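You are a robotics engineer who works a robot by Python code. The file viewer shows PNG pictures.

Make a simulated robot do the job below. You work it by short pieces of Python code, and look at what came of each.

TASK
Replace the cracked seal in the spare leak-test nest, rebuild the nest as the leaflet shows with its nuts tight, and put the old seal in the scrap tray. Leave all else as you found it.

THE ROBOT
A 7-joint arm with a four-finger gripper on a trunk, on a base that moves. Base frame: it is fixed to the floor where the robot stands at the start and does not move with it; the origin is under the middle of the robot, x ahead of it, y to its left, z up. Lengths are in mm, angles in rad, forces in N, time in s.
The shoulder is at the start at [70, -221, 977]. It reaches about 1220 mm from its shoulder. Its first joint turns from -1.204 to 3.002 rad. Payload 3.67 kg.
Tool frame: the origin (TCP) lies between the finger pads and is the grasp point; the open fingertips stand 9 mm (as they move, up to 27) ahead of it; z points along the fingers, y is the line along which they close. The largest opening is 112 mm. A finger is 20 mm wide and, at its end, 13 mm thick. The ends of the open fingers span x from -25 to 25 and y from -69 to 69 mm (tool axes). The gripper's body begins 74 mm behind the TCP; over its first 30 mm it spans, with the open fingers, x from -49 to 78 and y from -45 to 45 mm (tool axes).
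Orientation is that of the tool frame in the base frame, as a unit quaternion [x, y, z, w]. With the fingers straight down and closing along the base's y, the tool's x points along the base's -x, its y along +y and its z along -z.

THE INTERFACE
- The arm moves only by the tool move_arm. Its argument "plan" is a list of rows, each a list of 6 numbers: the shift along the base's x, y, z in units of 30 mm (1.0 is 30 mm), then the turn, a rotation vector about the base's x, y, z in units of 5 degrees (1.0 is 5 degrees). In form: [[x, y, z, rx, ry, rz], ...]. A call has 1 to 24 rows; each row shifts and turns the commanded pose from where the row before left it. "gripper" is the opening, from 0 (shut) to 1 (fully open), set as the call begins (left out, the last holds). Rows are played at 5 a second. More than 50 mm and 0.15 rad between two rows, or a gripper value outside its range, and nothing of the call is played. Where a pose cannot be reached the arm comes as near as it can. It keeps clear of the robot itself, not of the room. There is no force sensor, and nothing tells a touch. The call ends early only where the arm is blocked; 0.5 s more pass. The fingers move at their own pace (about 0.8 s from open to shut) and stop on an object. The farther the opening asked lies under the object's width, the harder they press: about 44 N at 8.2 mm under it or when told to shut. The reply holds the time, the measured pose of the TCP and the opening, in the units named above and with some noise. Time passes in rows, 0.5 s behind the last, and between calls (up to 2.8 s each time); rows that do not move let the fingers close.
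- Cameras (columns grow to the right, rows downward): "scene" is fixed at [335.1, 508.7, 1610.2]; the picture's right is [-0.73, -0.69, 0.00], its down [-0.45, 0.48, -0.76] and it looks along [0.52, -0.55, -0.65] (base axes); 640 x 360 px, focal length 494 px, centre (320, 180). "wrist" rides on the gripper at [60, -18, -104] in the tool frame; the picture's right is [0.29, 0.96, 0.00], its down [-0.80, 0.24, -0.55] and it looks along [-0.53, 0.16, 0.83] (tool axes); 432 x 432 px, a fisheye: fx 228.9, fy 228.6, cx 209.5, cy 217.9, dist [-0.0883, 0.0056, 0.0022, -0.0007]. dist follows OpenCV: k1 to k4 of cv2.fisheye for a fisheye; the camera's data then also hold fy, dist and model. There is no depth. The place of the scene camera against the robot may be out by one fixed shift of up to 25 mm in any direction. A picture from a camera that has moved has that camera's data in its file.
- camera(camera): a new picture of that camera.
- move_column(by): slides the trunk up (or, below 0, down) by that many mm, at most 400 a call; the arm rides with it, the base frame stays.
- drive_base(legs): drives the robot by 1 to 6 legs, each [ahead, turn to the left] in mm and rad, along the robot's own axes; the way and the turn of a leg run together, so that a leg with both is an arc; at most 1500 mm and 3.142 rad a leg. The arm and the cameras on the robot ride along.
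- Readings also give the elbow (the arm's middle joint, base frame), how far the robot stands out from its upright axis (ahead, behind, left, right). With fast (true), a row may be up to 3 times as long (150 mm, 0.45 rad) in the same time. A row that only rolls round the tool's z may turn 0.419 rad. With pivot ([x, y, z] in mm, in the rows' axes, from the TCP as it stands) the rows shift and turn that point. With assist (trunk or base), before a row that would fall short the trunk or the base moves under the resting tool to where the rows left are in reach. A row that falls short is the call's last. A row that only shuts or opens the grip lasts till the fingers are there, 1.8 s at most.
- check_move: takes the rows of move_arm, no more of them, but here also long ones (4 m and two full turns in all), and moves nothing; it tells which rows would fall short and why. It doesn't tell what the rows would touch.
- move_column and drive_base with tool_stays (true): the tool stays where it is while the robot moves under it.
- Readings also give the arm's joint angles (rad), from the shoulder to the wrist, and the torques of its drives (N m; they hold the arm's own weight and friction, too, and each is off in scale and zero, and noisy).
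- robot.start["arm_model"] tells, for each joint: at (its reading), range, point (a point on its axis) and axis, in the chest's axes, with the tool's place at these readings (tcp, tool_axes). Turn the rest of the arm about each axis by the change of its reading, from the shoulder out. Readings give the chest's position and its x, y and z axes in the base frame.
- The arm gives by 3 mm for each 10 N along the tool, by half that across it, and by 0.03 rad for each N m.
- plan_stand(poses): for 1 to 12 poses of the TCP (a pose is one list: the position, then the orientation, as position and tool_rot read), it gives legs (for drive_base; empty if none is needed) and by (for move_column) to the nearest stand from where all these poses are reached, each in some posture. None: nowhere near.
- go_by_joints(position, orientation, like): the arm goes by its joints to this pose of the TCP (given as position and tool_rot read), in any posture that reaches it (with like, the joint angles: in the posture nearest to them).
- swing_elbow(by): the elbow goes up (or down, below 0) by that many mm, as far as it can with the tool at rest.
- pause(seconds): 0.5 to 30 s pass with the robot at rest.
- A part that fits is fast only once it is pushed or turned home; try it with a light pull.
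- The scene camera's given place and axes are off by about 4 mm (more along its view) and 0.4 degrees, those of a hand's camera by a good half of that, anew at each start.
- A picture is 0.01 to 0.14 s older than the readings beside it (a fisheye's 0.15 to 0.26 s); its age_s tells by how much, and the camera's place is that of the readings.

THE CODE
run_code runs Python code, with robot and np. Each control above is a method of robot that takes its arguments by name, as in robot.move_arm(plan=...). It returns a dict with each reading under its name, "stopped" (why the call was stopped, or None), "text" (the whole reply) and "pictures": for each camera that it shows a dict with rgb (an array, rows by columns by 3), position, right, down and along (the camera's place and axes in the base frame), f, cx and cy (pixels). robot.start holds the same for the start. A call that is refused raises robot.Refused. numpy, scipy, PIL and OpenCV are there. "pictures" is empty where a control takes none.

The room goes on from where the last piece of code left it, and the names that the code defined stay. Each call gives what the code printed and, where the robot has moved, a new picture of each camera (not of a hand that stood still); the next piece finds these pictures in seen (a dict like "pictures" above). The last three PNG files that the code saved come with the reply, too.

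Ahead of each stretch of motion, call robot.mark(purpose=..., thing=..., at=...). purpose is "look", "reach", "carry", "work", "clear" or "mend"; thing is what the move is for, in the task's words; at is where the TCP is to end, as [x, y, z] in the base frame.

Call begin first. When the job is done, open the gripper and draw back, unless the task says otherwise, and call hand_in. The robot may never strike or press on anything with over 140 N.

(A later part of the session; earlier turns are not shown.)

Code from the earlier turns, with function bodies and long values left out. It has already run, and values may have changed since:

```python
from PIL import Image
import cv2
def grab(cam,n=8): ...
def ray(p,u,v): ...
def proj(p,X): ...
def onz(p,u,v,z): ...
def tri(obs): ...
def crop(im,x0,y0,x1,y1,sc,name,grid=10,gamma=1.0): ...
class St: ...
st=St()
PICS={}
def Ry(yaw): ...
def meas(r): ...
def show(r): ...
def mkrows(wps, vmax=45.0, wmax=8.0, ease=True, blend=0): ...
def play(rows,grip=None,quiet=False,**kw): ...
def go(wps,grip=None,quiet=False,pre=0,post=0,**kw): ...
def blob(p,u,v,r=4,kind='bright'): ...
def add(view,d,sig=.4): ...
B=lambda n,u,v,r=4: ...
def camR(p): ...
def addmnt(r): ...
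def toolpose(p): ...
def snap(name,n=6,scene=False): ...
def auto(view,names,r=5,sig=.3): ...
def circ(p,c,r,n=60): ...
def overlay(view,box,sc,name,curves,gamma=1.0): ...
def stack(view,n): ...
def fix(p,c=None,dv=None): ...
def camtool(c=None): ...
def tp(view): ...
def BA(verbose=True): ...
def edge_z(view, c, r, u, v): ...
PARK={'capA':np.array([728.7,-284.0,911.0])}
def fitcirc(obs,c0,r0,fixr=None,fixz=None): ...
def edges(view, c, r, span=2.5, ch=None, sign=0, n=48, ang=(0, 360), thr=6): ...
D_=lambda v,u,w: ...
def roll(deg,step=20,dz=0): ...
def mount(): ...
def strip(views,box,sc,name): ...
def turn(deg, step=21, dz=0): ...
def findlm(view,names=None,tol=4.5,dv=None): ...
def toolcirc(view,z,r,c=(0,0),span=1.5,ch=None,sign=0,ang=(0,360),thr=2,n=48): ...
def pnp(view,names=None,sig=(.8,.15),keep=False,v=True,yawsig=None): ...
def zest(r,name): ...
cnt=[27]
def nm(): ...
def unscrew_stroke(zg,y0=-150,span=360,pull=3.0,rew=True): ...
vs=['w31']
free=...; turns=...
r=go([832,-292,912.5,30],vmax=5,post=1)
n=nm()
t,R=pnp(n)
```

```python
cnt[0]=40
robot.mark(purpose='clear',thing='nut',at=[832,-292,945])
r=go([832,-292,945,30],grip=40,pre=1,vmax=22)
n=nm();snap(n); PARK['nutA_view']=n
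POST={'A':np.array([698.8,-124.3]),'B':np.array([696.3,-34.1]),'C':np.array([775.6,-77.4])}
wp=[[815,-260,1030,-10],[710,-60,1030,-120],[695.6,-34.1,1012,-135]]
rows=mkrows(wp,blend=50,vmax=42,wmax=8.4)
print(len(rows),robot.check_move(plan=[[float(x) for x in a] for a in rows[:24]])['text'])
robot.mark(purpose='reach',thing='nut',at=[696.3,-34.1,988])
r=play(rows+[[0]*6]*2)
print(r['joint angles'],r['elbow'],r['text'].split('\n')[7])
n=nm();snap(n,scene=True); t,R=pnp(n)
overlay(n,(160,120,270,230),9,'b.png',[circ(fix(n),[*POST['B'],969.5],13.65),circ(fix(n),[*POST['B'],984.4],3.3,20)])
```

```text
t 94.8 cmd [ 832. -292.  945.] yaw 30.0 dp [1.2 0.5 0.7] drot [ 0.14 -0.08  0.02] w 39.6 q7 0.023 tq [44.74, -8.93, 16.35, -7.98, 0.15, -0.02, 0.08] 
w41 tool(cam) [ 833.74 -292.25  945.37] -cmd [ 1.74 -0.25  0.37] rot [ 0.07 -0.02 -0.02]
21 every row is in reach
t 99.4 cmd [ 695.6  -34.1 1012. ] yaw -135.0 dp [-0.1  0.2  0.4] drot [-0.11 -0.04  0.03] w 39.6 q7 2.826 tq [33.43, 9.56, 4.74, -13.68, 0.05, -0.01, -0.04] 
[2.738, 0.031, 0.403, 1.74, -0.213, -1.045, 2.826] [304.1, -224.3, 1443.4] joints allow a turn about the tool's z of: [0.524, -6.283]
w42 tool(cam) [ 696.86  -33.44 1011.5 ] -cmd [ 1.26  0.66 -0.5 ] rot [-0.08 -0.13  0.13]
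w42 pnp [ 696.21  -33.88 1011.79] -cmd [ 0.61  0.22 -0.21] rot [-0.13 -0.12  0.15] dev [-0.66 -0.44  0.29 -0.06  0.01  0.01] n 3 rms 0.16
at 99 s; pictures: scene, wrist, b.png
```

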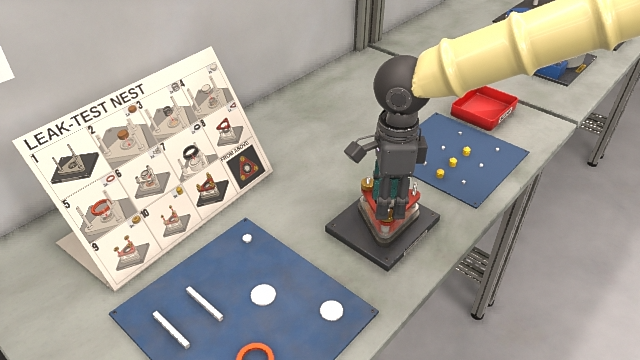

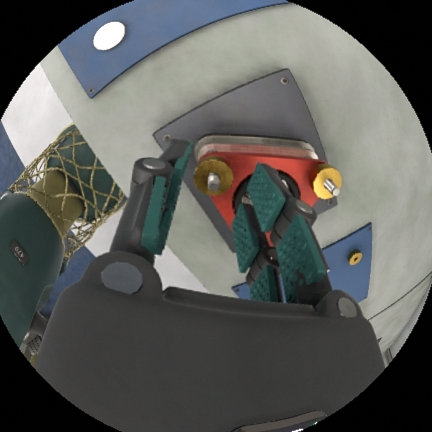

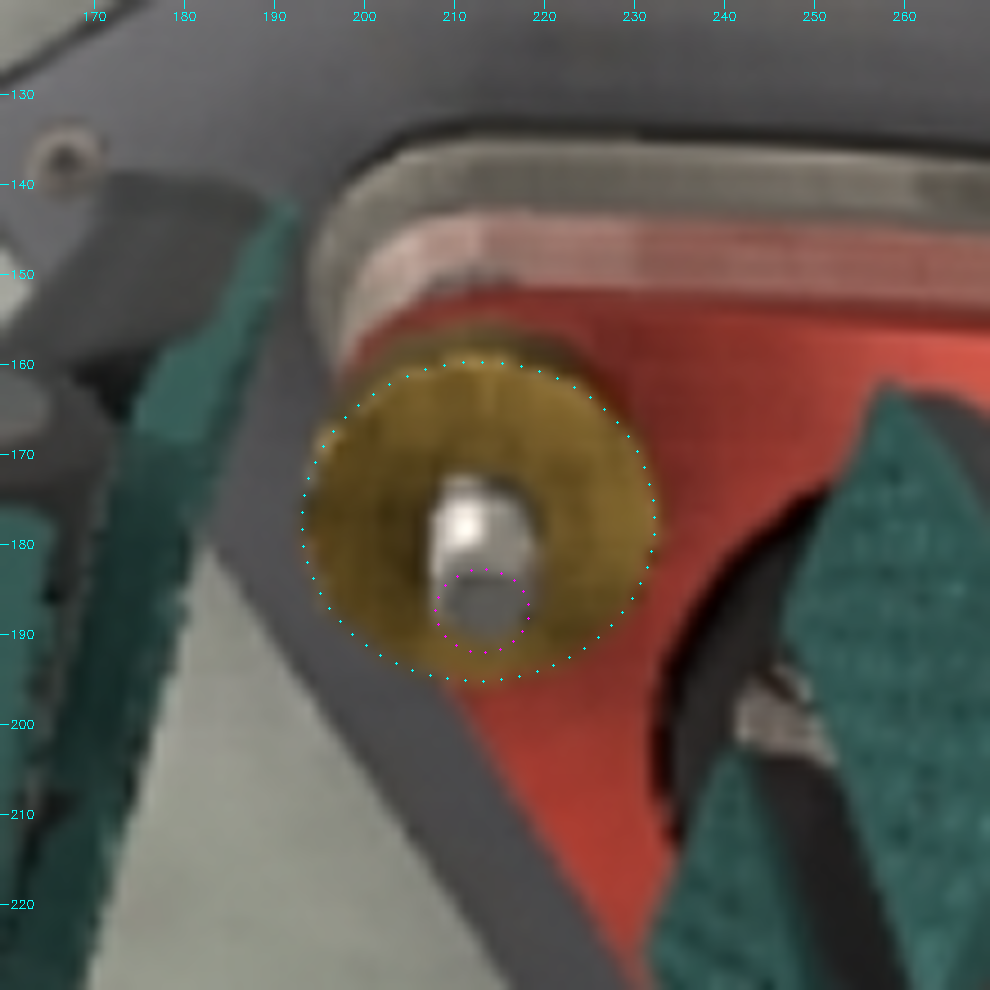

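```python
print(robot.check_move(plan=[[0,0,0,0,0,4.5]]*16)['text'])
r=go([695.4,-34.2,987.2,-135],vmax=10)
robot.mark(purpose='work',thing='nut',at=[696.3,-34.1,993])
def first_stroke():
    r=play([[0]*6]*2+[[0,0,0,0,0,1],[0,0,.4/30,0,0,1.6],[0,0,.8/30,0,0,1.6]]+roll(360-21,23.5),grip=14)
    n=nm(); snap(n,3); t,R=pnp(n,sig=(1.2,.2),yawsig=3); return n
vs=[first_stroke()]
assert 22<st.last['grip_width']<28
for k in range(1,4):
    free,n,z=unscrew_stroke(987.2+1.25*k,y0=-135,pull=(0.5 if k<3 else 3)); vs.append(n)
    assert 22<st.last['grip_width']<28
strip(vs,(190,165,240,220),7,'a.png')
```

```text
every row is in reach
t 100.5 cmd [695.4 -34.2 987.2] yaw -135.0 dp [1.4 0.9 0.3] drot [-0.11 -0.04  0.18] w 39.6 q7 2.822 tq [34.52, 8.77, 3.71, -12.48, 0.14, -0.23, 0.09] 
t 105.1 cmd [695.4 -34.2 988.4] yaw 225.0 dp [ 0.1 -0.7 -0.2] drot [ 0.03 -0.36  0.03] w 25.6 q7 -2.731 tq [42.48, -0.89, 18.9, -3.13, 1.16, 0.33, -0.04] 
w43 tool(cam) [696.92 -34.19 988.08] -cmd [ 1.52  0.01 -0.32] rot [-0.01 -0.26  0.06]
w43 pnp [696.39 -33.66 989.22] -cmd [0.99 0.54 0.82] rot [-0.12 -0.27 -4.72] dev [-0.53  0.52  1.15 -0.1  -0.02 -4.79] n 4 rms 0.12
t 113.7 cmd [695.4 -34.2 990.2] yaw 225.0 dp [ 0.2  0.5 -0.8] drot [ 0.24 -0.27 -0.08] w 25.5 q7 -2.726 tq [46.28, -0.35, 21.33, -3.33, 0.88, 0.49, -0.06] 
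w44 tool(cam) [697.33 -33.87 989.1 ] -cmd [ 1.93  0.33 -1.1 ] rot [ 0.14 -0.31 -0.03]
w44 pnp [697.27 -32.83 989.01] -cmd [ 1.87  1.37 -1.19] rot [ 0.17 -0.31 -4.4 ] dev [-0.05  1.04 -0.09  0.04  0.   -4.37] n 1 rms 0.04
   lag 1.15 z 989.0
t 122.0 cmd [695.4  -34.2  991.45] yaw 225.0 dp [0.9  0.7  0.15] drot [0.11 0.04 0.28] w 25.2 q7 -2.728 tq [46.7, -0.67, 21.42, -3.39, 0.67, 0.51, -0.02] 
w45 tool(cam) [696.43 -34.61 990.46] -cmd [ 1.03 -0.41 -0.99] rot [ 0.23 -0.03  0.2 ]
w45 pnp [696.54 -34.2  990.43] -cmd [ 1.14 -0.   -1.02] rot [ 0.19 -0.01 -4.87] dev [ 0.11  0.41 -0.03 -0.05  0.02 -5.07] n 4 rms 0.12
   lag 0.79 z 990.4
t 130.4 cmd [695.4 -34.2 995.2] yaw 225.0 dp [ 0.4 -0.4 -2.7] drot [ 0.09 -0.21  0.03] w 25.2 q7 -2.721 tq [47.86, -0.78, 23.17, -3.18, 0.86, 0.5, -0.1] 
w46 tool(cam) [697.27 -34.81 992.9 ] -cmd [ 1.87 -0.61 -2.3 ] rot [-0.04 -0.26  0.01]
w46 pnp [696.94 -33.22 992.87] -cmd [ 1.54  0.98 -2.33] rot [ 0.01 -0.24 -4.6 ] dev [-0.33  1.59 -0.04  0.05  0.02 -4.6 ] n 1 rms 0.05
   lag 2.49 z 992.9
at 130 s; pictures: scene, wrist, a.png
```

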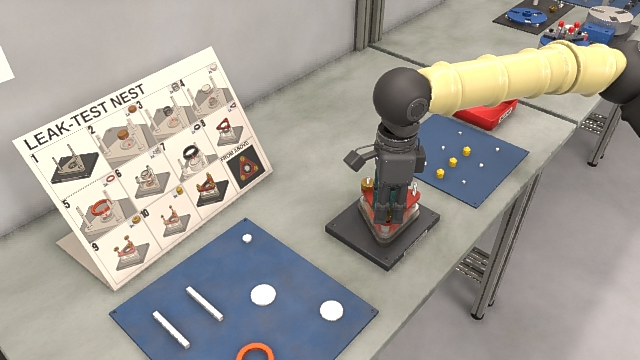

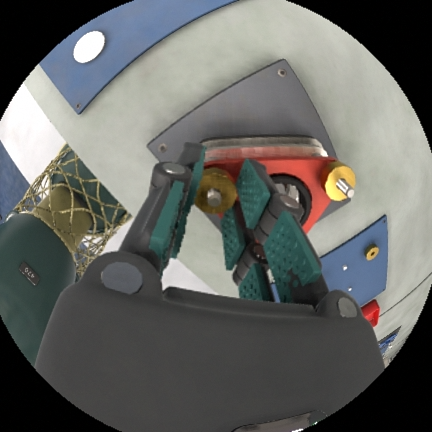

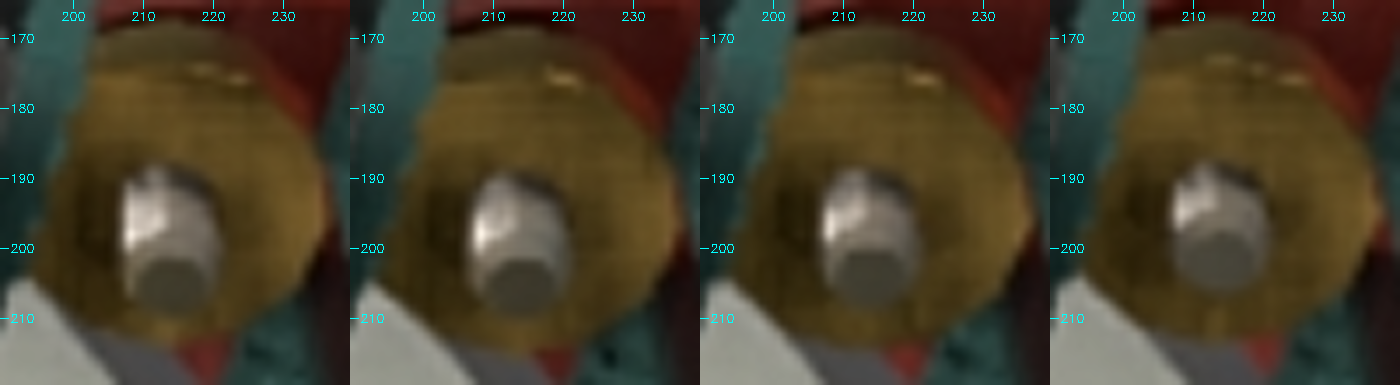

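```python
def last_stroke(zg,y0,parts=3,pull=4.5):
    r=play([[0,0,(zg-st.p[2])/30,0,0,0]]+roll(y0-st.yaw,23.5),grip=36,quiet=True)
    for i in range(parts):
        a=360/parts
        rows=[[0]*6,[0,0,pull/60,0,0,.8],[0,0,pull/60,0,0,1.6]]+roll(a-12,22) if i==0 else [[0,0,.4/30,0,0,1.6]]+roll(a-8,23)
        r=play(rows,grip=14 if i==0 else None); n=nm(); snap(n,3); t,R=pnp(n,sig=(1.2,.2),yawsig=3)
        lag=st.p[2]-(zest(r,n)+t[2])/2; print('   lag',round(lag,2),'at',a*(i+1))
        if lag<1.6: return True,n
    return False,n
free,n=last_stroke(992.0,-135)
strip(['w46',n],(190,165,240,220),7,'a.png')
```

```text
t 136.6 cmd [695.4 -34.2 996.5] yaw -15.0 dp [-1.   0.2 -0.1] drot [0.   0.   0.18] w 25.4 q7 1.19 tq [40.12, -0.1, 15.56, -10.61, 0.49, 0.45, 0.01] 
w47 tool(cam) [696.79 -34.24 996.37] -cmd [ 1.39 -0.04 -0.13] rot [-0.03  0.02  0.15]
w47 pnp [696.47 -33.58 995.86] -cmd [ 1.07  0.62 -0.64] rot [ 0.04 -0.04 -2.72] dev [-0.32  0.66 -0.52  0.07 -0.07 -2.87] n 11 rms 0.14
   lag 0.45 at 120.0
at 137 s; pictures: scene, wrist, a.png
```

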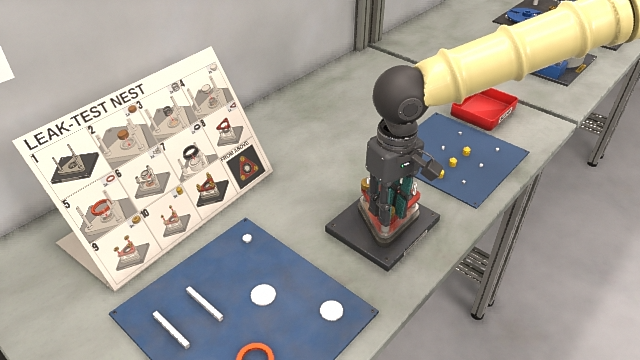

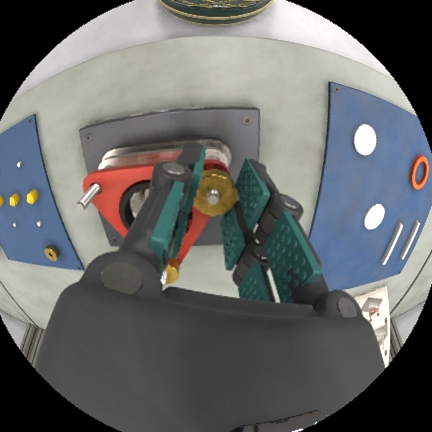

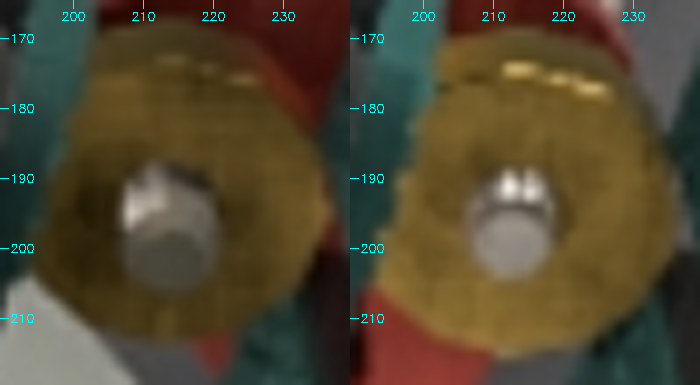

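```python
robot.mark(purpose='work',thing='nut',at=[696.3,-34.1,1022])
r=go([695.5,-34.3,1021,-15],vmax=7)
assert r['position'][2]>1018
robot.mark(purpose='carry',thing='nut',at=[832,-357,914])
r=go([[700,-45,1032,-15],[810,-290,1030,-15],[832,-357,960,-15],[832,-357,921,-15]],blend=50,vmax=42)
r=go([832,-357,913.3,-15],vmax=5,post=1)
n=nm();snap(n); t,R=pnp(n); PARK['nutB']=t; crop(PICS[n],140,120,300,240,5,'a.png')
robot.mark(purpose='clear',thing='nut',at=[832,-357,945])
r=go([832,-357,945,-15],grip=40,pre=1,vmax=22)
n=nm();snap(n); PARK['nutB_view']=n
wp=[[825,-320,1030,-50],[780,-100,1030,-130],[774.8,-77.4,1012,-145]]
rows=mkrows(wp,blend=50,vmax=42,wmax=8.4)
print(len(rows),robot.check_move(plan=[[float(x) for x in a] for a in rows[:24]])['text'])
robot.mark(purpose='reach',thing='nut',at=[775.6,-77.4,988])
r=play(rows+[[0]*6]*2)
print(r['joint angles'],r['elbow'],r['text'].split('\n')[6:8])
n=nm();snap(n,scene=True); t,R=pnp(n)
overlay(n,(160,120,270,230),9,'b.png',[circ(fix(n),[*POST['C'],969.5],13.65),circ(fix(n),[*POST['C'],984.4],3.3,20)])
```

```text
t 137.9 cmd [ 695.5  -34.3 1021. ] yaw -15.0 dp [-0.6  0.3  0.7] drot [ 0.    0.   -0.06] w 25.4 q7 1.176 tq [38.64, 0.78, 14.62, -11.23, 0.18, 0.04, -0.03] 
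t 141.2 cmd [ 832. -357.  921.] yaw -15.0 dp [-0.4  2.4  1.7] drot [ 0.    0.   -0.06] w 25.4 q7 0.717 tq [43.83, -12.2, 17.6, -8.26, 0.19, 0.04, 0.01] 
t 142.2 cmd [ 832.  -357.   913.3] yaw -15.0 dp [-0.7  0.8  2.1] drot [-0.01 -0.11 -0.06] w 25.4 q7 0.721 tq [43.23, -10.76, 16.56, -7.26, 0.2, -0.17, -0.06] 
w48 tool(cam) [ 831.95 -354.4   914.81] -cmd [-0.05  2.6   1.51] rot [ 0.02 -0.01  0.01]
w48 pnp [ 832.4  -355.86  915.09] -cmd [0.4  1.14 1.79] rot [ 0.09  0.03 -0.07] dev [ 0.45 -1.46  0.28  0.07  0.04 -0.08] n 2 rms 0.22
t 143.9 cmd [ 832. -357.  945.] yaw -15.0 dp [-0.4  0.1  0.4] drot [-0.01 -0.11 -0.06] w 40.0 q7 0.709 tq [43.51, -12.23, 16.49, -8.27, 0.1, 0.04, -0.01] 
w49 tool(cam) [ 832.21 -355.14  946.65] -cmd [0.21 1.86 1.65] rot [ 0.06 -0.04  0.  ]
17 every row is in reach
t 147.8 cmd [ 774.8  -77.4 1012. ] yaw -145.0 dp [-0.4  0.6  1. ] drot [ 0.32 -0.26 -0.09] w 40.0 q7 2.889 tq [40.62, 7.78, 4.55, -14.29, 0.09, 0.12, -0.05] 
[2.635, 0.03, 0.319, 1.56, -0.195, -1.108, 2.889] [355.9, -224.6, 1414.6] ['elbow: [355.9, -224.6, 1414.6]', "joints allow a turn about the tool's z of: [0.349, -6.283]"]
w50 tool(cam) [ 775.    -74.81 1011.79] -cmd [ 0.2   2.59 -0.21] rot [ 0.26 -0.28 -0.12]
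w50 pnp [ 775.08  -75.98 1011.7 ] -cmd [ 0.28  1.42 -0.3 ] rot [ 0.21 -0.23 -0.1 ] dev [ 0.08 -1.17 -0.08 -0.04  0.05  0.02] n 4 rms 0.30
at 148 s; pictures: scene, wrist, a.png, b.png
```

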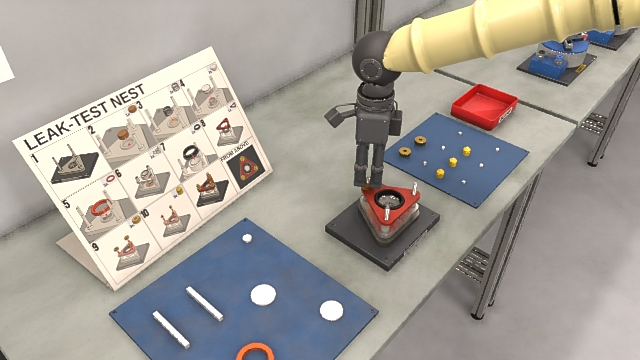

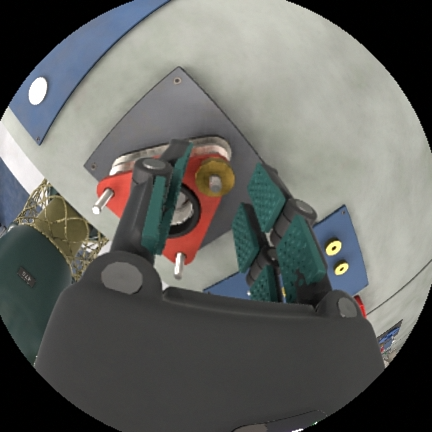

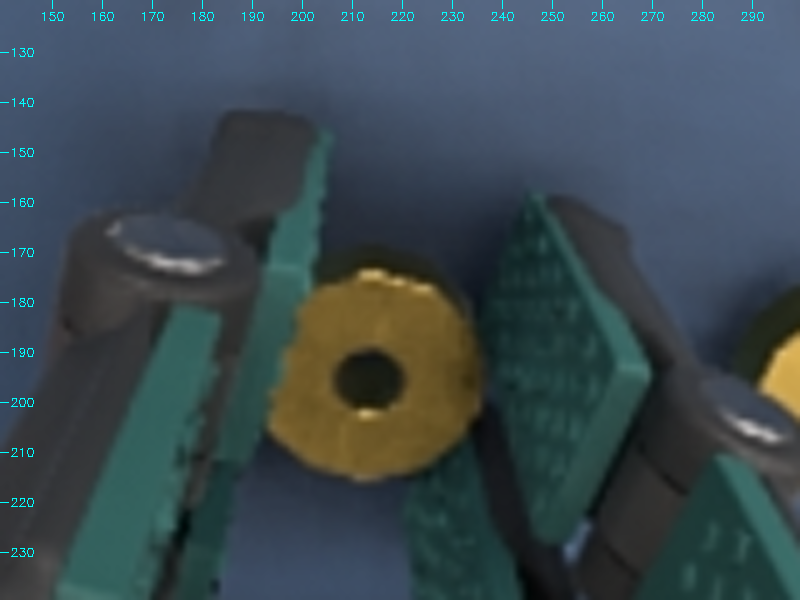

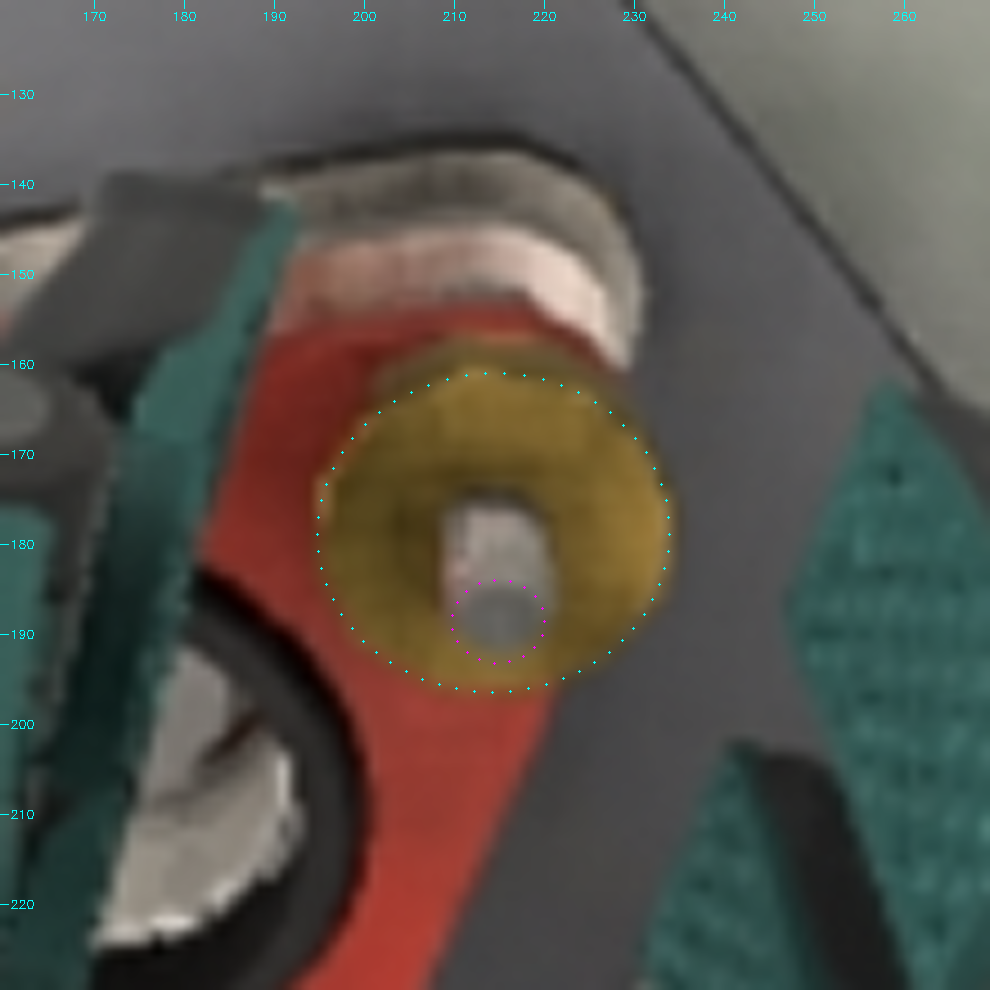

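```python
print(robot.check_move(plan=[[0,0,0,0,0,4.5]]*18)['text'])
r=go([775.0,-78.3,987.3,-145],vmax=10)
robot.mark(purpose='work',thing='nut',at=[775.6,-77.4,993])
vs=[first_stroke()]
assert 22<st.last['grip_width']<28
print(st.last['joint angles'],st.last['elbow'],st.last['text'].split('\n')[7])
for k in range(1,4):
    free,n,z=unscrew_stroke(987.3+1.25*k,y0=-145,pull=(0.5 if k<3 else 3)); vs.append(n)
    assert 22<st.last['grip_width']<28
strip(vs,(190,165,240,220),7,'a.png')
```

```text
would fall short: row 18 (row 18: joint 6, 7 at its end (1 is at the shoulder); short by 2.0 mm and 0.436 rad; another posture of the arm reaches the last pose; with assist the robot looks for a place from which the rows are in reach)
t 149.0 cmd [775.  -78.3 987.3] yaw -145.0 dp [-0.9  0.7  0.5] drot [ 0.32 -0.26  0.02] w 40.0 q7 2.791 tq [40.47, 8.91, 2.17, -14.24, 0.06, 0.03, 0.03] 
t 153.8 cmd [775.  -78.3 988.5] yaw 215.0 dp [0.3 0.8 1.5] drot [ 0.1  -0.33  0.17] w 25.2 q7 -2.761 tq [46.04, -1.04, 18.79, -4.15, 0.47, -0.15, -0.07] 
w51 tool(cam) [776.98 -76.49 990.07] -cmd [1.98 1.81 1.57] rot [ 0.02 -0.31  0.26]
w51 pnp [775.76 -77.   990.12] -cmd [0.76 1.3  1.62] rot [ 0.   -0.26  0.22] dev [-1.22 -0.51  0.05 -0.02  0.05 -0.03] n 2 rms 0.05
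[2.053, 0.545, 1.34, 1.581, -1.166, -1.597, -2.761] [487.0, -459.9, 1180.1] joints allow a turn about the tool's z of: [6.283, -0.175]
t 162.9 cmd [775.  -78.3 990.3] yaw 215.0 dp [-0.2  1.7  0.1] drot [ 0.18 -0.18  0.38] w 25.4 q7 -2.761 tq [46.22, -0.48, 19.63, -3.94, 0.55, -0.03, 0.19] 
w52 tool(cam) [774.99 -76.28 990.98] -cmd [-0.01  2.02  0.68] rot [ 0.02 -0.15  0.37]
w52 pnp [775.2  -77.11 990.54] -cmd [0.2  1.19 0.24] rot [ 0.02 -0.14 -0.25] dev [ 0.21 -0.82 -0.44  0.    0.01 -0.62] n 4 rms 0.14
   lag -0.24 z 990.5
t 171.5 cmd [775.   -78.3  991.55] yaw 215.0 dp [0.3  0.   1.75] drot [ 0.07 -0.22  0.17] w 25.3 q7 -2.756 tq [44.53, -1.15, 17.77, -3.76, 0.74, -0.71, -0.12] 
w53 tool(cam) [775.93 -78.11 993.46] -cmd [0.93 0.19 1.91] rot [ 0.01 -0.2   0.09]
w53 pnp [775.95 -77.21 993.09] -cmd [0.95 1.09 1.54] rot [ 0.03 -0.23 -2.88] dev [ 0.02  0.9  -0.37  0.02 -0.03 -2.97] n 2 rms 0.04
   lag -1.61 z 993.1
t 180.1 cmd [775.  -78.3 995.3] yaw 215.0 dp [-0.2 -0.9 -2.1] drot [ 0.1  -0.33  0.17] w 25.5 q7 -2.763 tq [53.09, -0.42, 23.71, -6.71, 0.11, 0.39, 0.08] 
w54 tool(cam) [775.93 -78.16 993.23] -cmd [ 0.93  0.14 -2.07] rot [ 0.07 -0.16  0.19]
w54 pnp [775.69 -77.51 992.33] -cmd [ 0.69  0.79 -2.97] rot [ 0.22 -0.07 -2.99] dev [-0.25  0.66 -0.91  0.16  0.09 -3.18] n 3 rms 0.16
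   lag 2.6 z 992.3
at 180 s; pictures: scene, wrist, a.png
```

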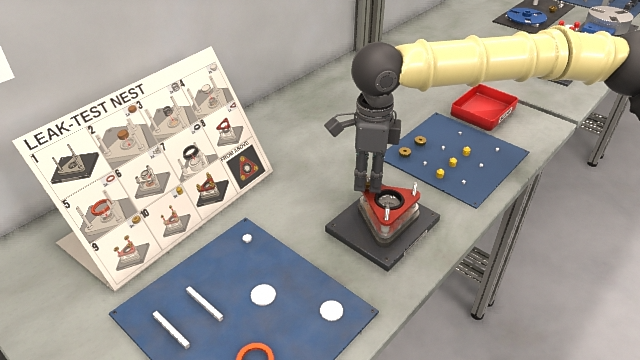

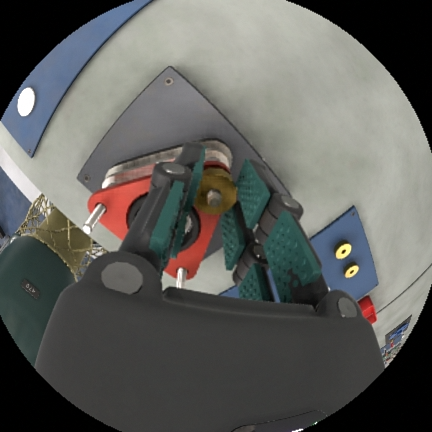

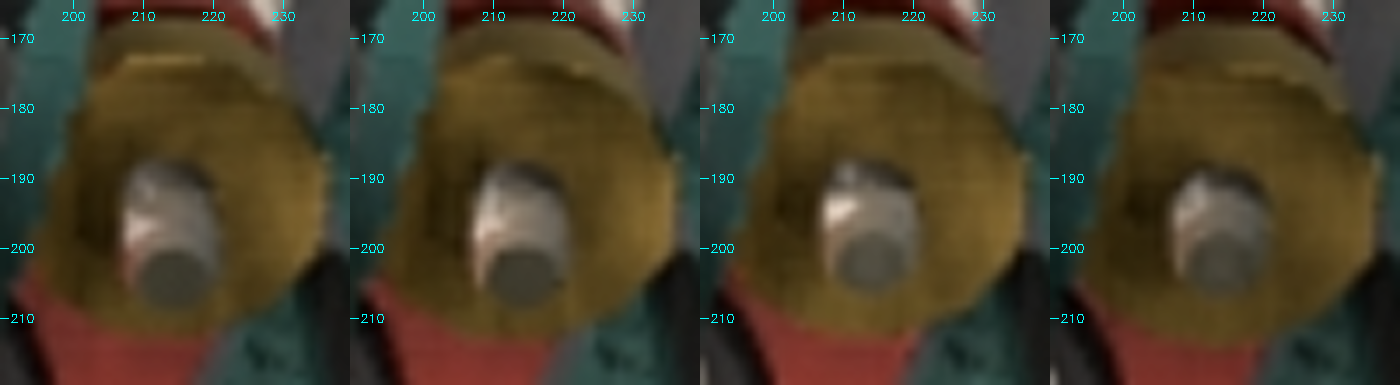

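```python
r=play([[0,0,(992-st.p[2])/30,0,0,0]]+roll(65-st.yaw,23.5),grip=36,quiet=True)
r=play([[0]*6,[0,0,4.5/60,0,0,.8],[0,0,4.5/60,0,0,1.6]]+roll(120-12,22),grip=14); n=nm(); snap(n,3); t,R=pnp(n,sig=(1.2,.2),yawsig=3)
lag=st.p[2]-(zest(r,n)+t[2])/2; print(lag)
strip(['w54',n],(190,165,240,220),7,'a.png')
```

```text
t 184.4 cmd [775.  -78.3 996.5] yaw 185.0 dp [-1.   0.8 -0.2] drot [-0.   -0.    0.04] w 25.2 q7 -2.253 tq [47.47, -1.01, 19.45, -5.17, 0.6, 0.15, 0.14] 
w55 tool(cam) [775.81 -75.74 997.51] -cmd [0.81 2.56 1.01] rot [-0.1  -0.03  0.19]
w55 pnp [775.42 -76.75 996.67] -cmd [0.42 1.55 0.17] rot [-0.02  0.02 -4.59] dev [-0.39 -1.01 -0.84  0.08  0.05 -4.78] n 12 rms 0.16
-0.21335733890327901
at 184 s; pictures: scene, wrist, a.png
```

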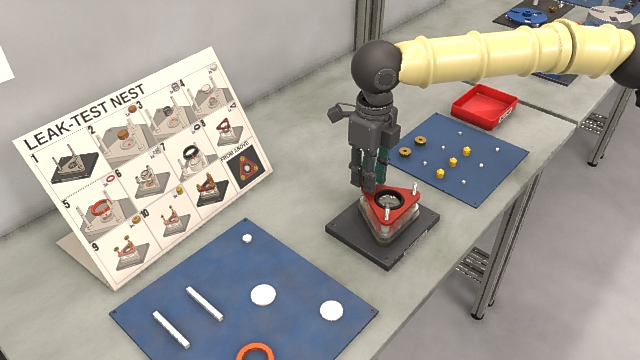

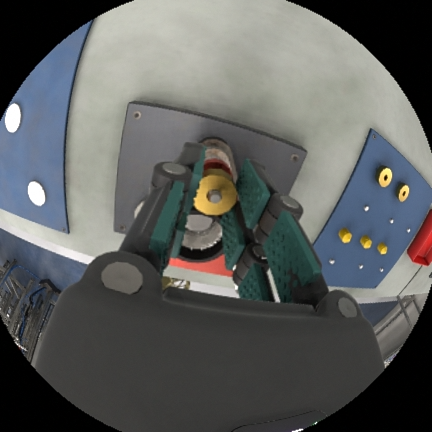

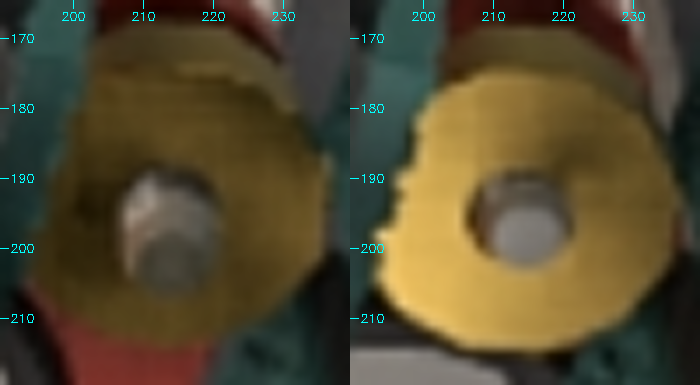

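```python
robot.mark(purpose='work',thing='nut',at=[775.6,-77.4,1022])
r=go([775.0,-78.3,1021,185],vmax=7)
assert r['position'][2]>1018
robot.mark(purpose='carry',thing='nut',at=[832,-425,914])
r=go([[778,-90,1032,180],[825,-370,1025,115],[832,-425,960,95],[832,-425,921,91]],blend=50,vmax=42,wmax=8.4)
r=go([832,-425,912.8,91],vmax=5,post=1)
n=nm();snap(n,scene=True); t,R=pnp(n); PARK['nutC']=t; print(r['joint angles'],r['elbow'])
def ortho(view,c,z,half,res=.2,name=None,curves=[],gamma=1.):
    # picture re-drawn on a level plane: up is +x, left is +y
    g=np.arange(-half,half,res); Xg,Yg=np.meshgrid(c[0]-g,c[1]-g,indexing='ij')
    uv=proj(fix(view),np.c_[Xg.ravel(),Yg.ravel(),np.full(Xg.size,z)]).astype(np.float32).reshape(len(g),len(g),2)
    im=cv2.remap(PICS[view]['rgb'],uv[...,0],uv[...,1],cv2.INTER_CUBIC)
    if gamma!=1: im=(255*(im/255.)**gamma).astype(np.uint8)
    im=np.ascontiguousarray(im); cols=[(0,255,255),(255,0,255),(0,255,0),(255,255,255),(0,0,255)]
    for k in range(int(-half//10)+1,int(half//10)+1):
        q=int((k*10+half)/res); cv2.line(im,(q,0),(q,8),(0,255,255),1); cv2.putText(im,str(-k*10),(q-12,20),0,.4,(0,255,255),1)
        cv2.line(im,(0,q),(8,q),(0,255,255),1); cv2.putText(im,str(-k*10),(10,q+4),0,.4,(0,255,255),1)
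    for i,cv in enumerate(curves):
        for q in cv: cv2.circle(im,(int(round((c[1]-q[1]+half)/res)),int(round((c[0]-q[0]+half)/res))),1,cols[i%5],-1)
    if name: Image.fromarray(im).save(name)
    return im
def c2(c,r,n=60):
    a=np.linspace(0,2*np.pi,n); return np.c_[c[0]+r*np.cos(a),c[1]+r*np.sin(a)]
CEN=np.mean(list(POST.values()),0); print(CEN,[np.degrees(np.arctan2(*(POST[k]-CEN)[::-1])) for k in 'ABC'],[np.linalg.norm(POST[k]-CEN) for k in 'ABC'])
def rtri(c,R,r,a0,n=40):
    out=[]
    for k in range(3):
        a=np.radians(a0+120*k); v=np.array(c[:2])+R*np.array([np.cos(a),np.sin(a)])
        out+=[v+r*np.array([np.cos(a+t),np.sin(a+t)]) for t in np.radians(np.linspace(-60,60,12))]
        a2=a+np.radians(120); v2=np.array(c[:2])+R*np.array([np.cos(a2),np.sin(a2)]); nn=r*np.array([np.cos(a+np.pi/3),np.sin(a+np.pi/3)])
        out+=[v+nn+(v2-v)*t for t in np.linspace(0,1,n)]
    return np.array(out)
pnp('w34')
ortho('w34',CEN,957.3,75,.15,'a.png',[rtri(CEN,52.1,11,1.3),c2(CEN,29.2)]+[c2(POST[k],4.8,20) for k in 'ABC'])
pnp('w50')
ortho('w50',CEN,957.3,75,.15,'b.png',[rtri(CEN,52.1,11,1.3),c2(CEN,29.2)]+[c2(POST[k],4.8,20) for k in 'ABC'])
crop(PICS['S'+n],345,165,435,255,12,'c.png')
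```

```text
t 185.8 cmd [ 775.   -78.3 1021. ] yaw 185.0 dp [-0.8  0.8 -0.8] drot [-0.   -0.   -0.07] w 25.2 q7 -2.262 tq [47.45, -0.01, 19.79, -6.26, 0.26, -0.1, -0.02] 
t 189.6 cmd [ 832. -425.  921.] yaw 91.0 dp [ 0.1  1.5 -1.4] drot [-0.    0.16  0.05] w 25.2 q7 -1.147 tq [43.76, -12.28, 19.24, -5.28, 0.11, 0.0, 0.0] 
t 190.5 cmd [ 832.  -425.   912.8] yaw 91.0 dp [0.8 2.  1.5] drot [0.08 0.08 0.05] w 25.2 q7 -1.147 tq [39.96, -10.79, 16.69, -4.41, -0.01, -0.17, 0.02] 
w56 tool(cam) [ 832.61 -422.23  915.13] -cmd [0.61 2.77 2.33] rot [0.1  0.1  0.01]
w56 pnp [ 833.29 -422.35  914.  ] -cmd [1.29 2.65 1.2 ] rot [0.07 0.01 0.  ] dev [ 0.67 -0.13 -1.14 -0.02 -0.09 -0.01] n 2 rms 0.09
[2.143, 0.864, 0.986, 1.426, -1.194, -1.503, -1.147] [384.9, -596.6, 1155.8]
[723.57 -78.6 ] [np.float64(-118.45504388898125), np.float64(121.49722137245183), np.float64(1.321129082351793)] [np.float64(51.97959001163607), np.float64(52.18928157305014), np.float64(52.04716877773263)]
w34 pnp [ 697.47 -124.23 1024.22] -cmd [0.27 0.27 0.22] rot [-0.16  0.09  0.21] dev [-0.66  0.08 -0.43  0.13  0.07  0.04] n 6 rms 0.10
w50 pnp [ 775.08  -75.98 1011.7 ] -cmd [ 0.28  1.42 -0.3 ] rot [ 0.21 -0.23 -0.1 ] dev [ 0.08 -1.17 -0.08 -0.04  0.05  0.02] n 4 rms 0.30
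at 191 s; pictures: scene, wrist, a.png, b.png, c.png
```

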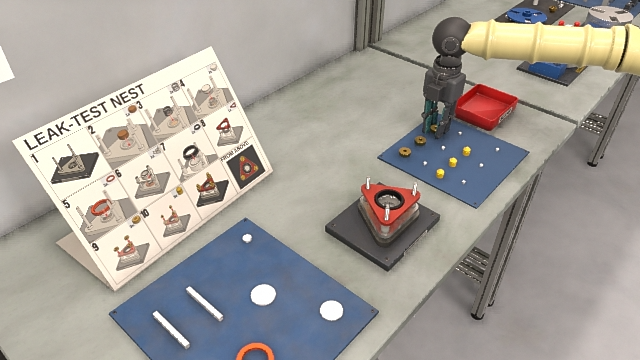

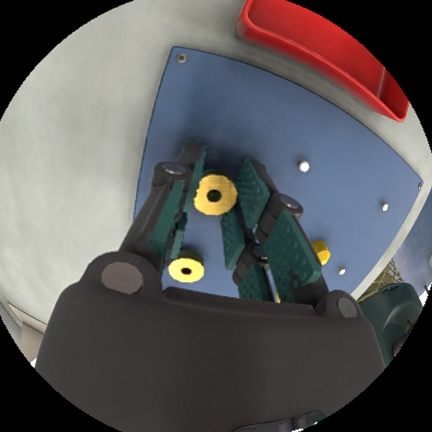

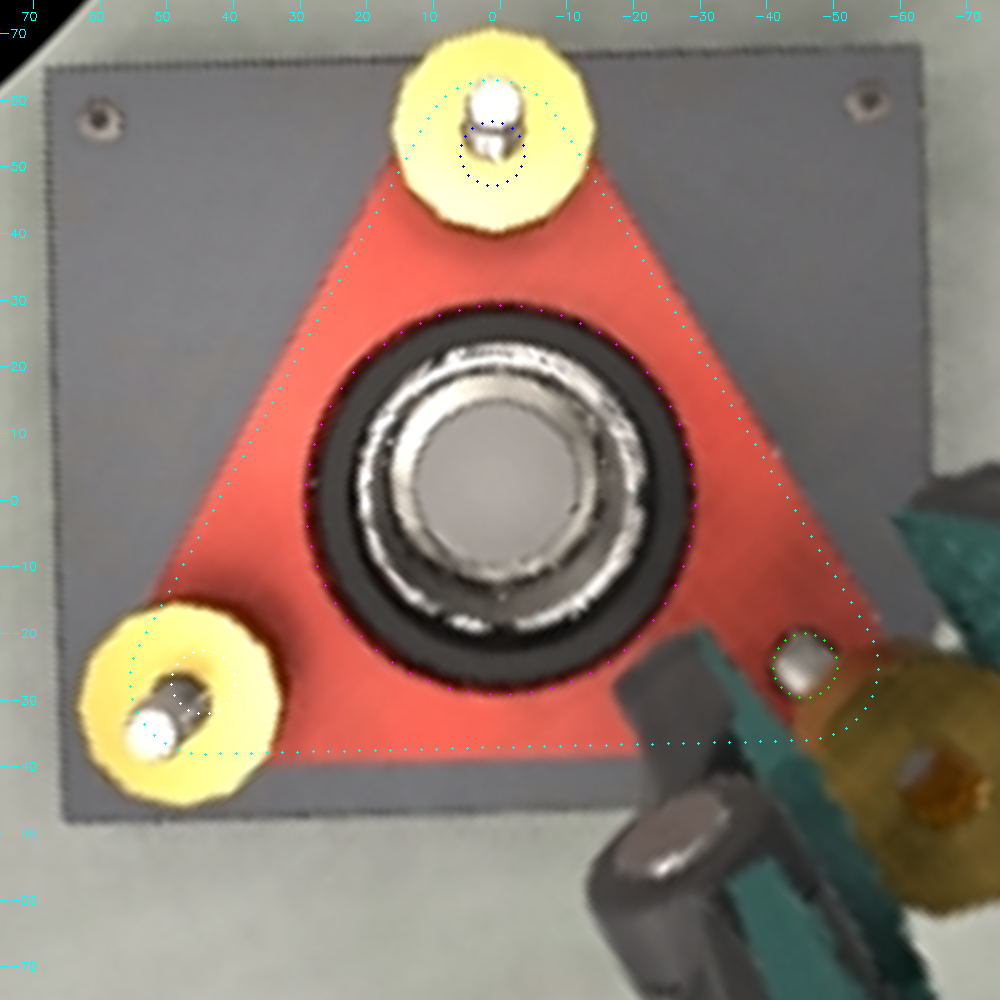

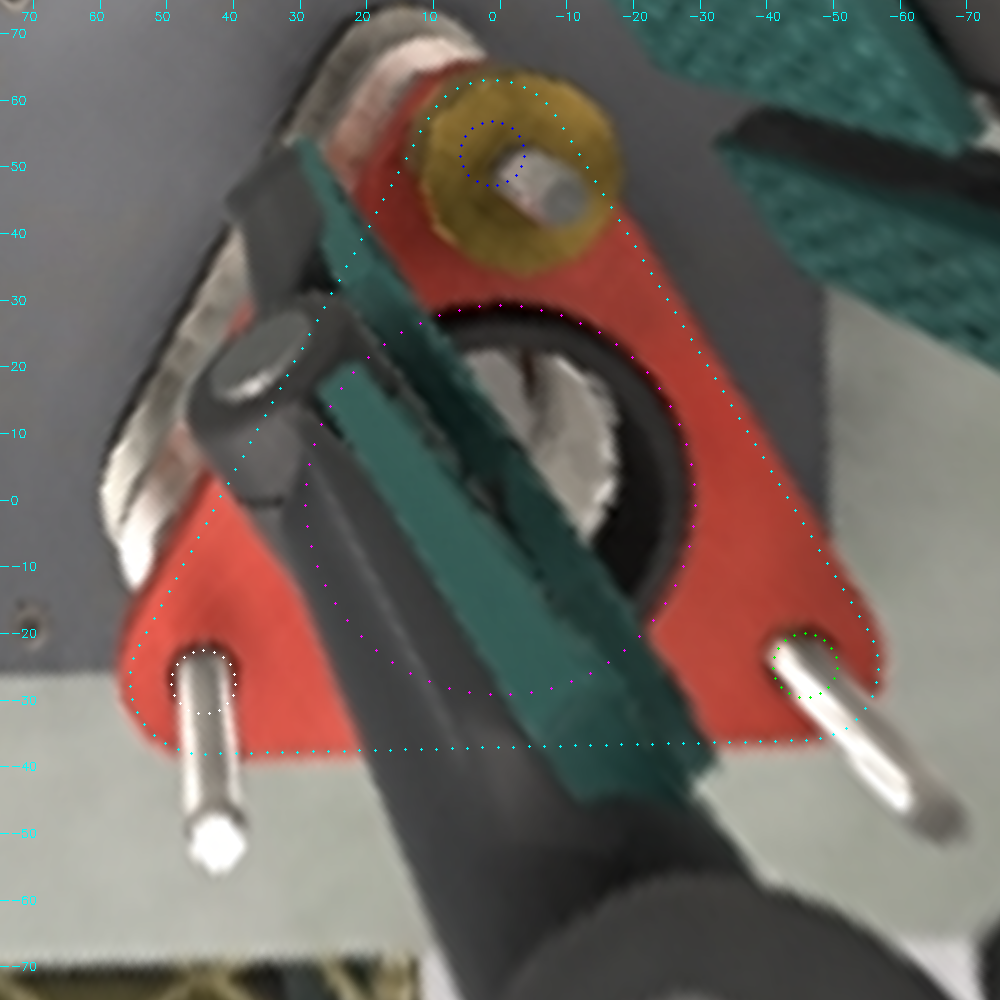

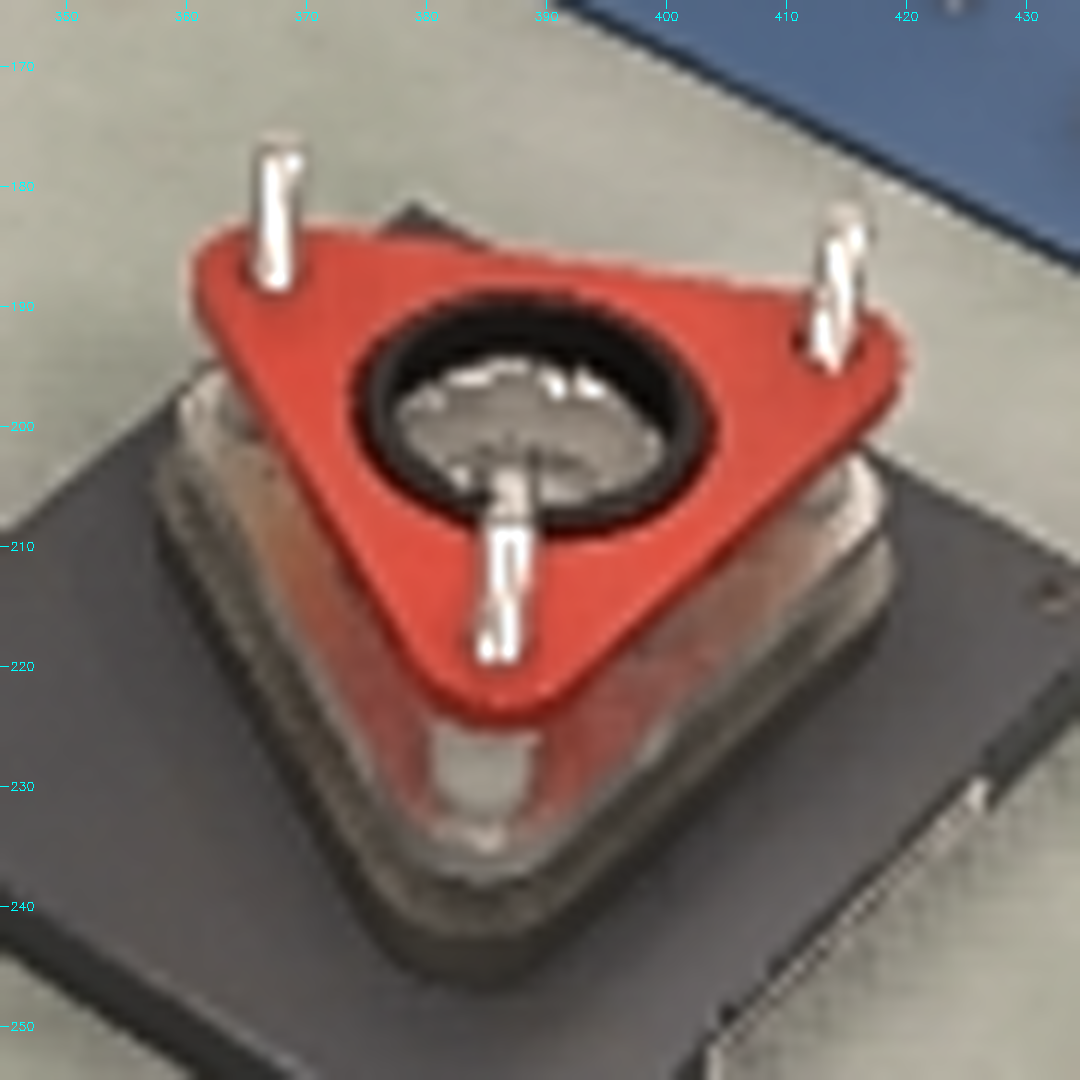

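```python
for v in ['w47','w9','w14','w11']: pnp(v,sig=(1.2,.2),yawsig=3 if v=='w47' else None)
crop(PICS['w47'],350,100,432,280,7,'a.png')
crop(PICS['w14'],360,160,432,280,9,'b.png')
crop(PICS['S0'],140,220,290,360,8,'c.png')
```

```text
w47 pnp [696.47 -33.58 995.86] -cmd [ 1.07  0.62 -0.64] rot [ 0.04 -0.04 -2.72] dev [-0.32  0.66 -0.52  0.07 -0.07 -2.87] n 11 rms 0.14
w9 pnp [ 696.07  -37.19 1021.69] -cmd [ 1.07 -3.69  1.69] rot [-0.39  0.1  -0.03] dev [-1.32 -1.53  2.33 -0.3   0.    0.09] n 10 rms 0.15
w14 pnp [ 777.23  -79.67 1018.95] -cmd [ 1.73 -0.47 -1.05] rot [-0.09  0.01 -0.09] dev [-0.12 -0.09 -0.65 -0.09  0.02 -0.06] n 8 rms 0.08
w11 pnp [ 696.85  -32.56 1027.7 ] -cmd [ 1.55  0.44 -0.3 ] rot [-0.06  0.06  0.  ] dev [-0.28  1.15  0.2   0.06 -0.    0.05] n 8 rms 0.08
at 191 s; pictures: a.png, b.png, c.png
```

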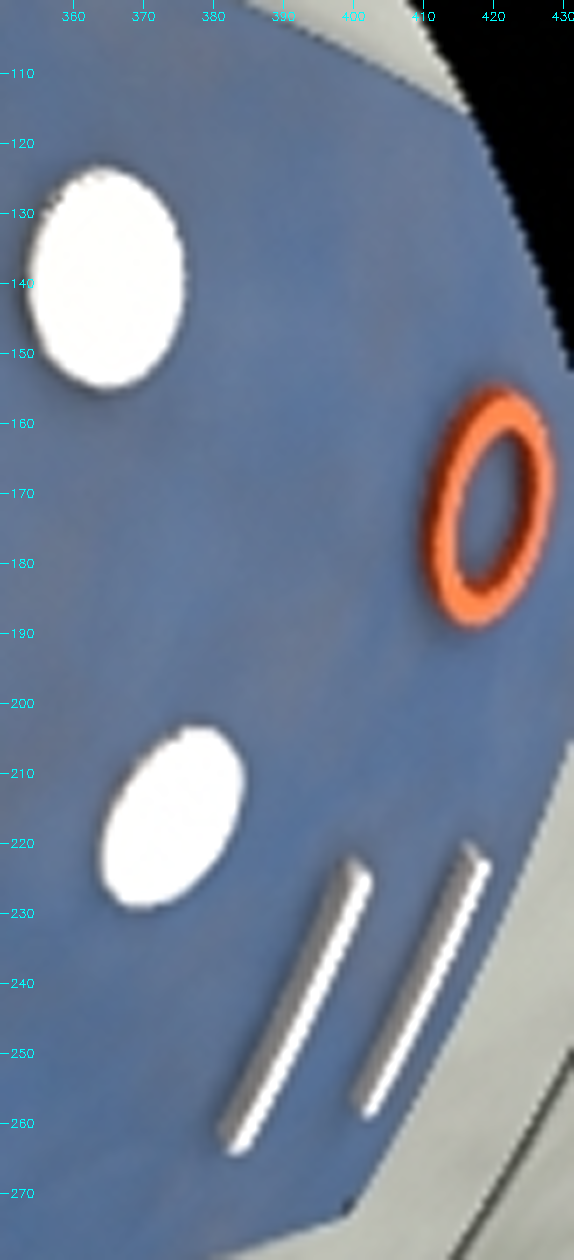

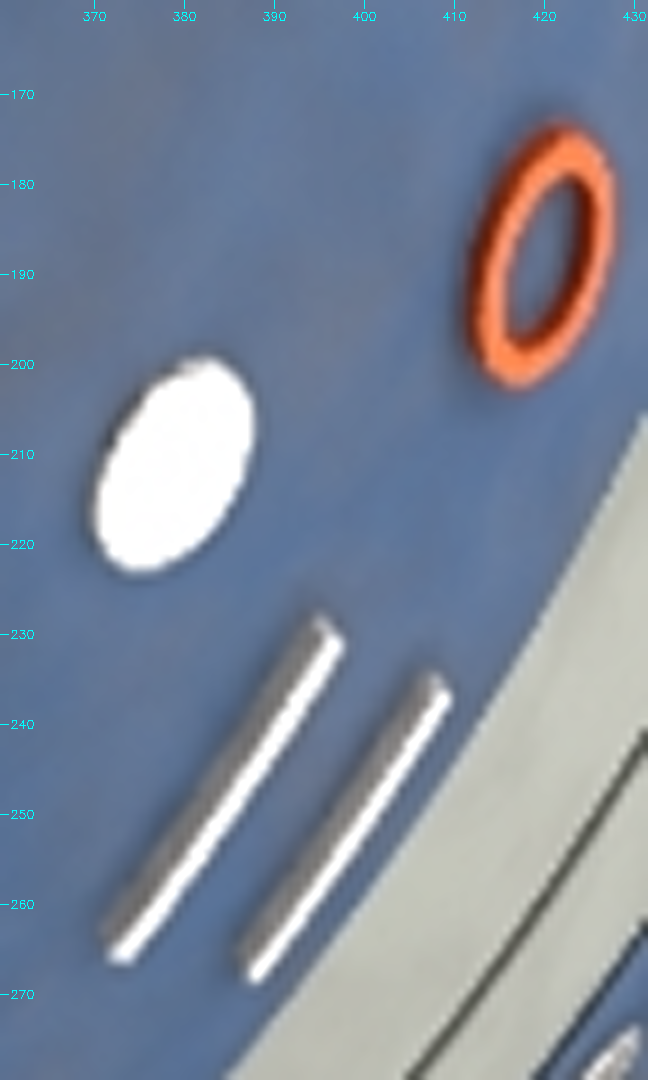

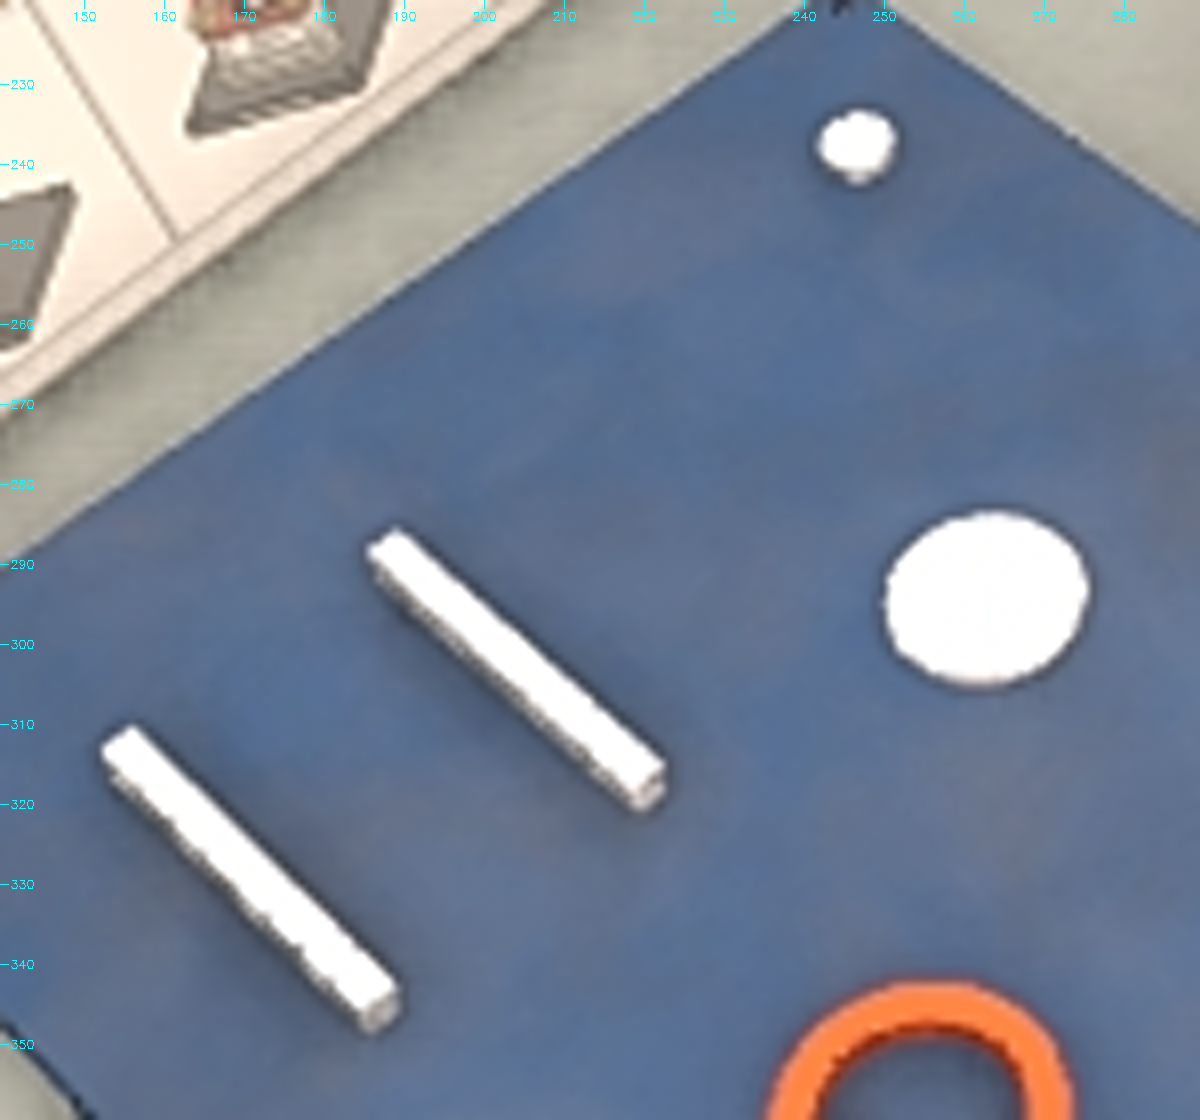

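```python
F=fix
for nme,o in dict(r1n=[('S0',220.6,316.2),('w47',401.2,224.6),('w14',396.5,230.7)],r1f=[('S0',187.3,287),('w47',383.3,264),('w14',372.8,266)],
   r2n=[('S0',187,344),('w47',418.3,222.5),('w14',408.7,236.5)],r2f=[('S0',154,311.8),('w47',402,258.7),('w14',387.7,268.2)]).items():
    print(nme,tri([(F(v),a,b) for v,a,b in o]))
c0=np.array([698,293,893.])
ob=[(v,edges(v,c0,27,6,ch=(0,1,0),sign=-1,thr=8)) for v in ['w47','w14','w11','w9']]+[('S0',edges('S0',c0,27,6,ch=(1,0,0),sign=-1,thr=20,ang=(-70,-10),n=10)+edges('S0',c0,27,6,ch=(1,0,0),sign=-1,thr=20,ang=(-130,-70),n=10))]
print([len(o[1]) for o in ob],fitcirc(ob,c0,27))
ims=[ortho(v,c0,893,45,.2) for v in ['w47','w14','S0']]
Image.fromarray(np.concatenate(ims,1)).save('a.png')
```

```text
r1n (array([789.71, 283.87, 894.16]), [array([0. , 0.2]), array([-0.1,  0.4]), array([ 0.1, -0.3])])
r1f (array([879.19, 286.83, 894.82]), [array([0. , 0.1]), array([-0.1,  0.1]), array([0.1, 0. ])])
r2n (array([787.85, 352.1 , 893.96]), [array([0. , 0.2]), array([-0.1,  0.4]), array([ 0.1, -0.3])])
r2f (array([876.68, 355.05, 895.37]), [array([0.1, 0.2]), array([0. , 0.2]), array([-0., -0.])])
[39, 38, 38, 42, 20] (array([692.76, 294.88, 892.61,  27.99]), np.float64(2.0513947216718815))
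at 191 s; pictures: a.png
```

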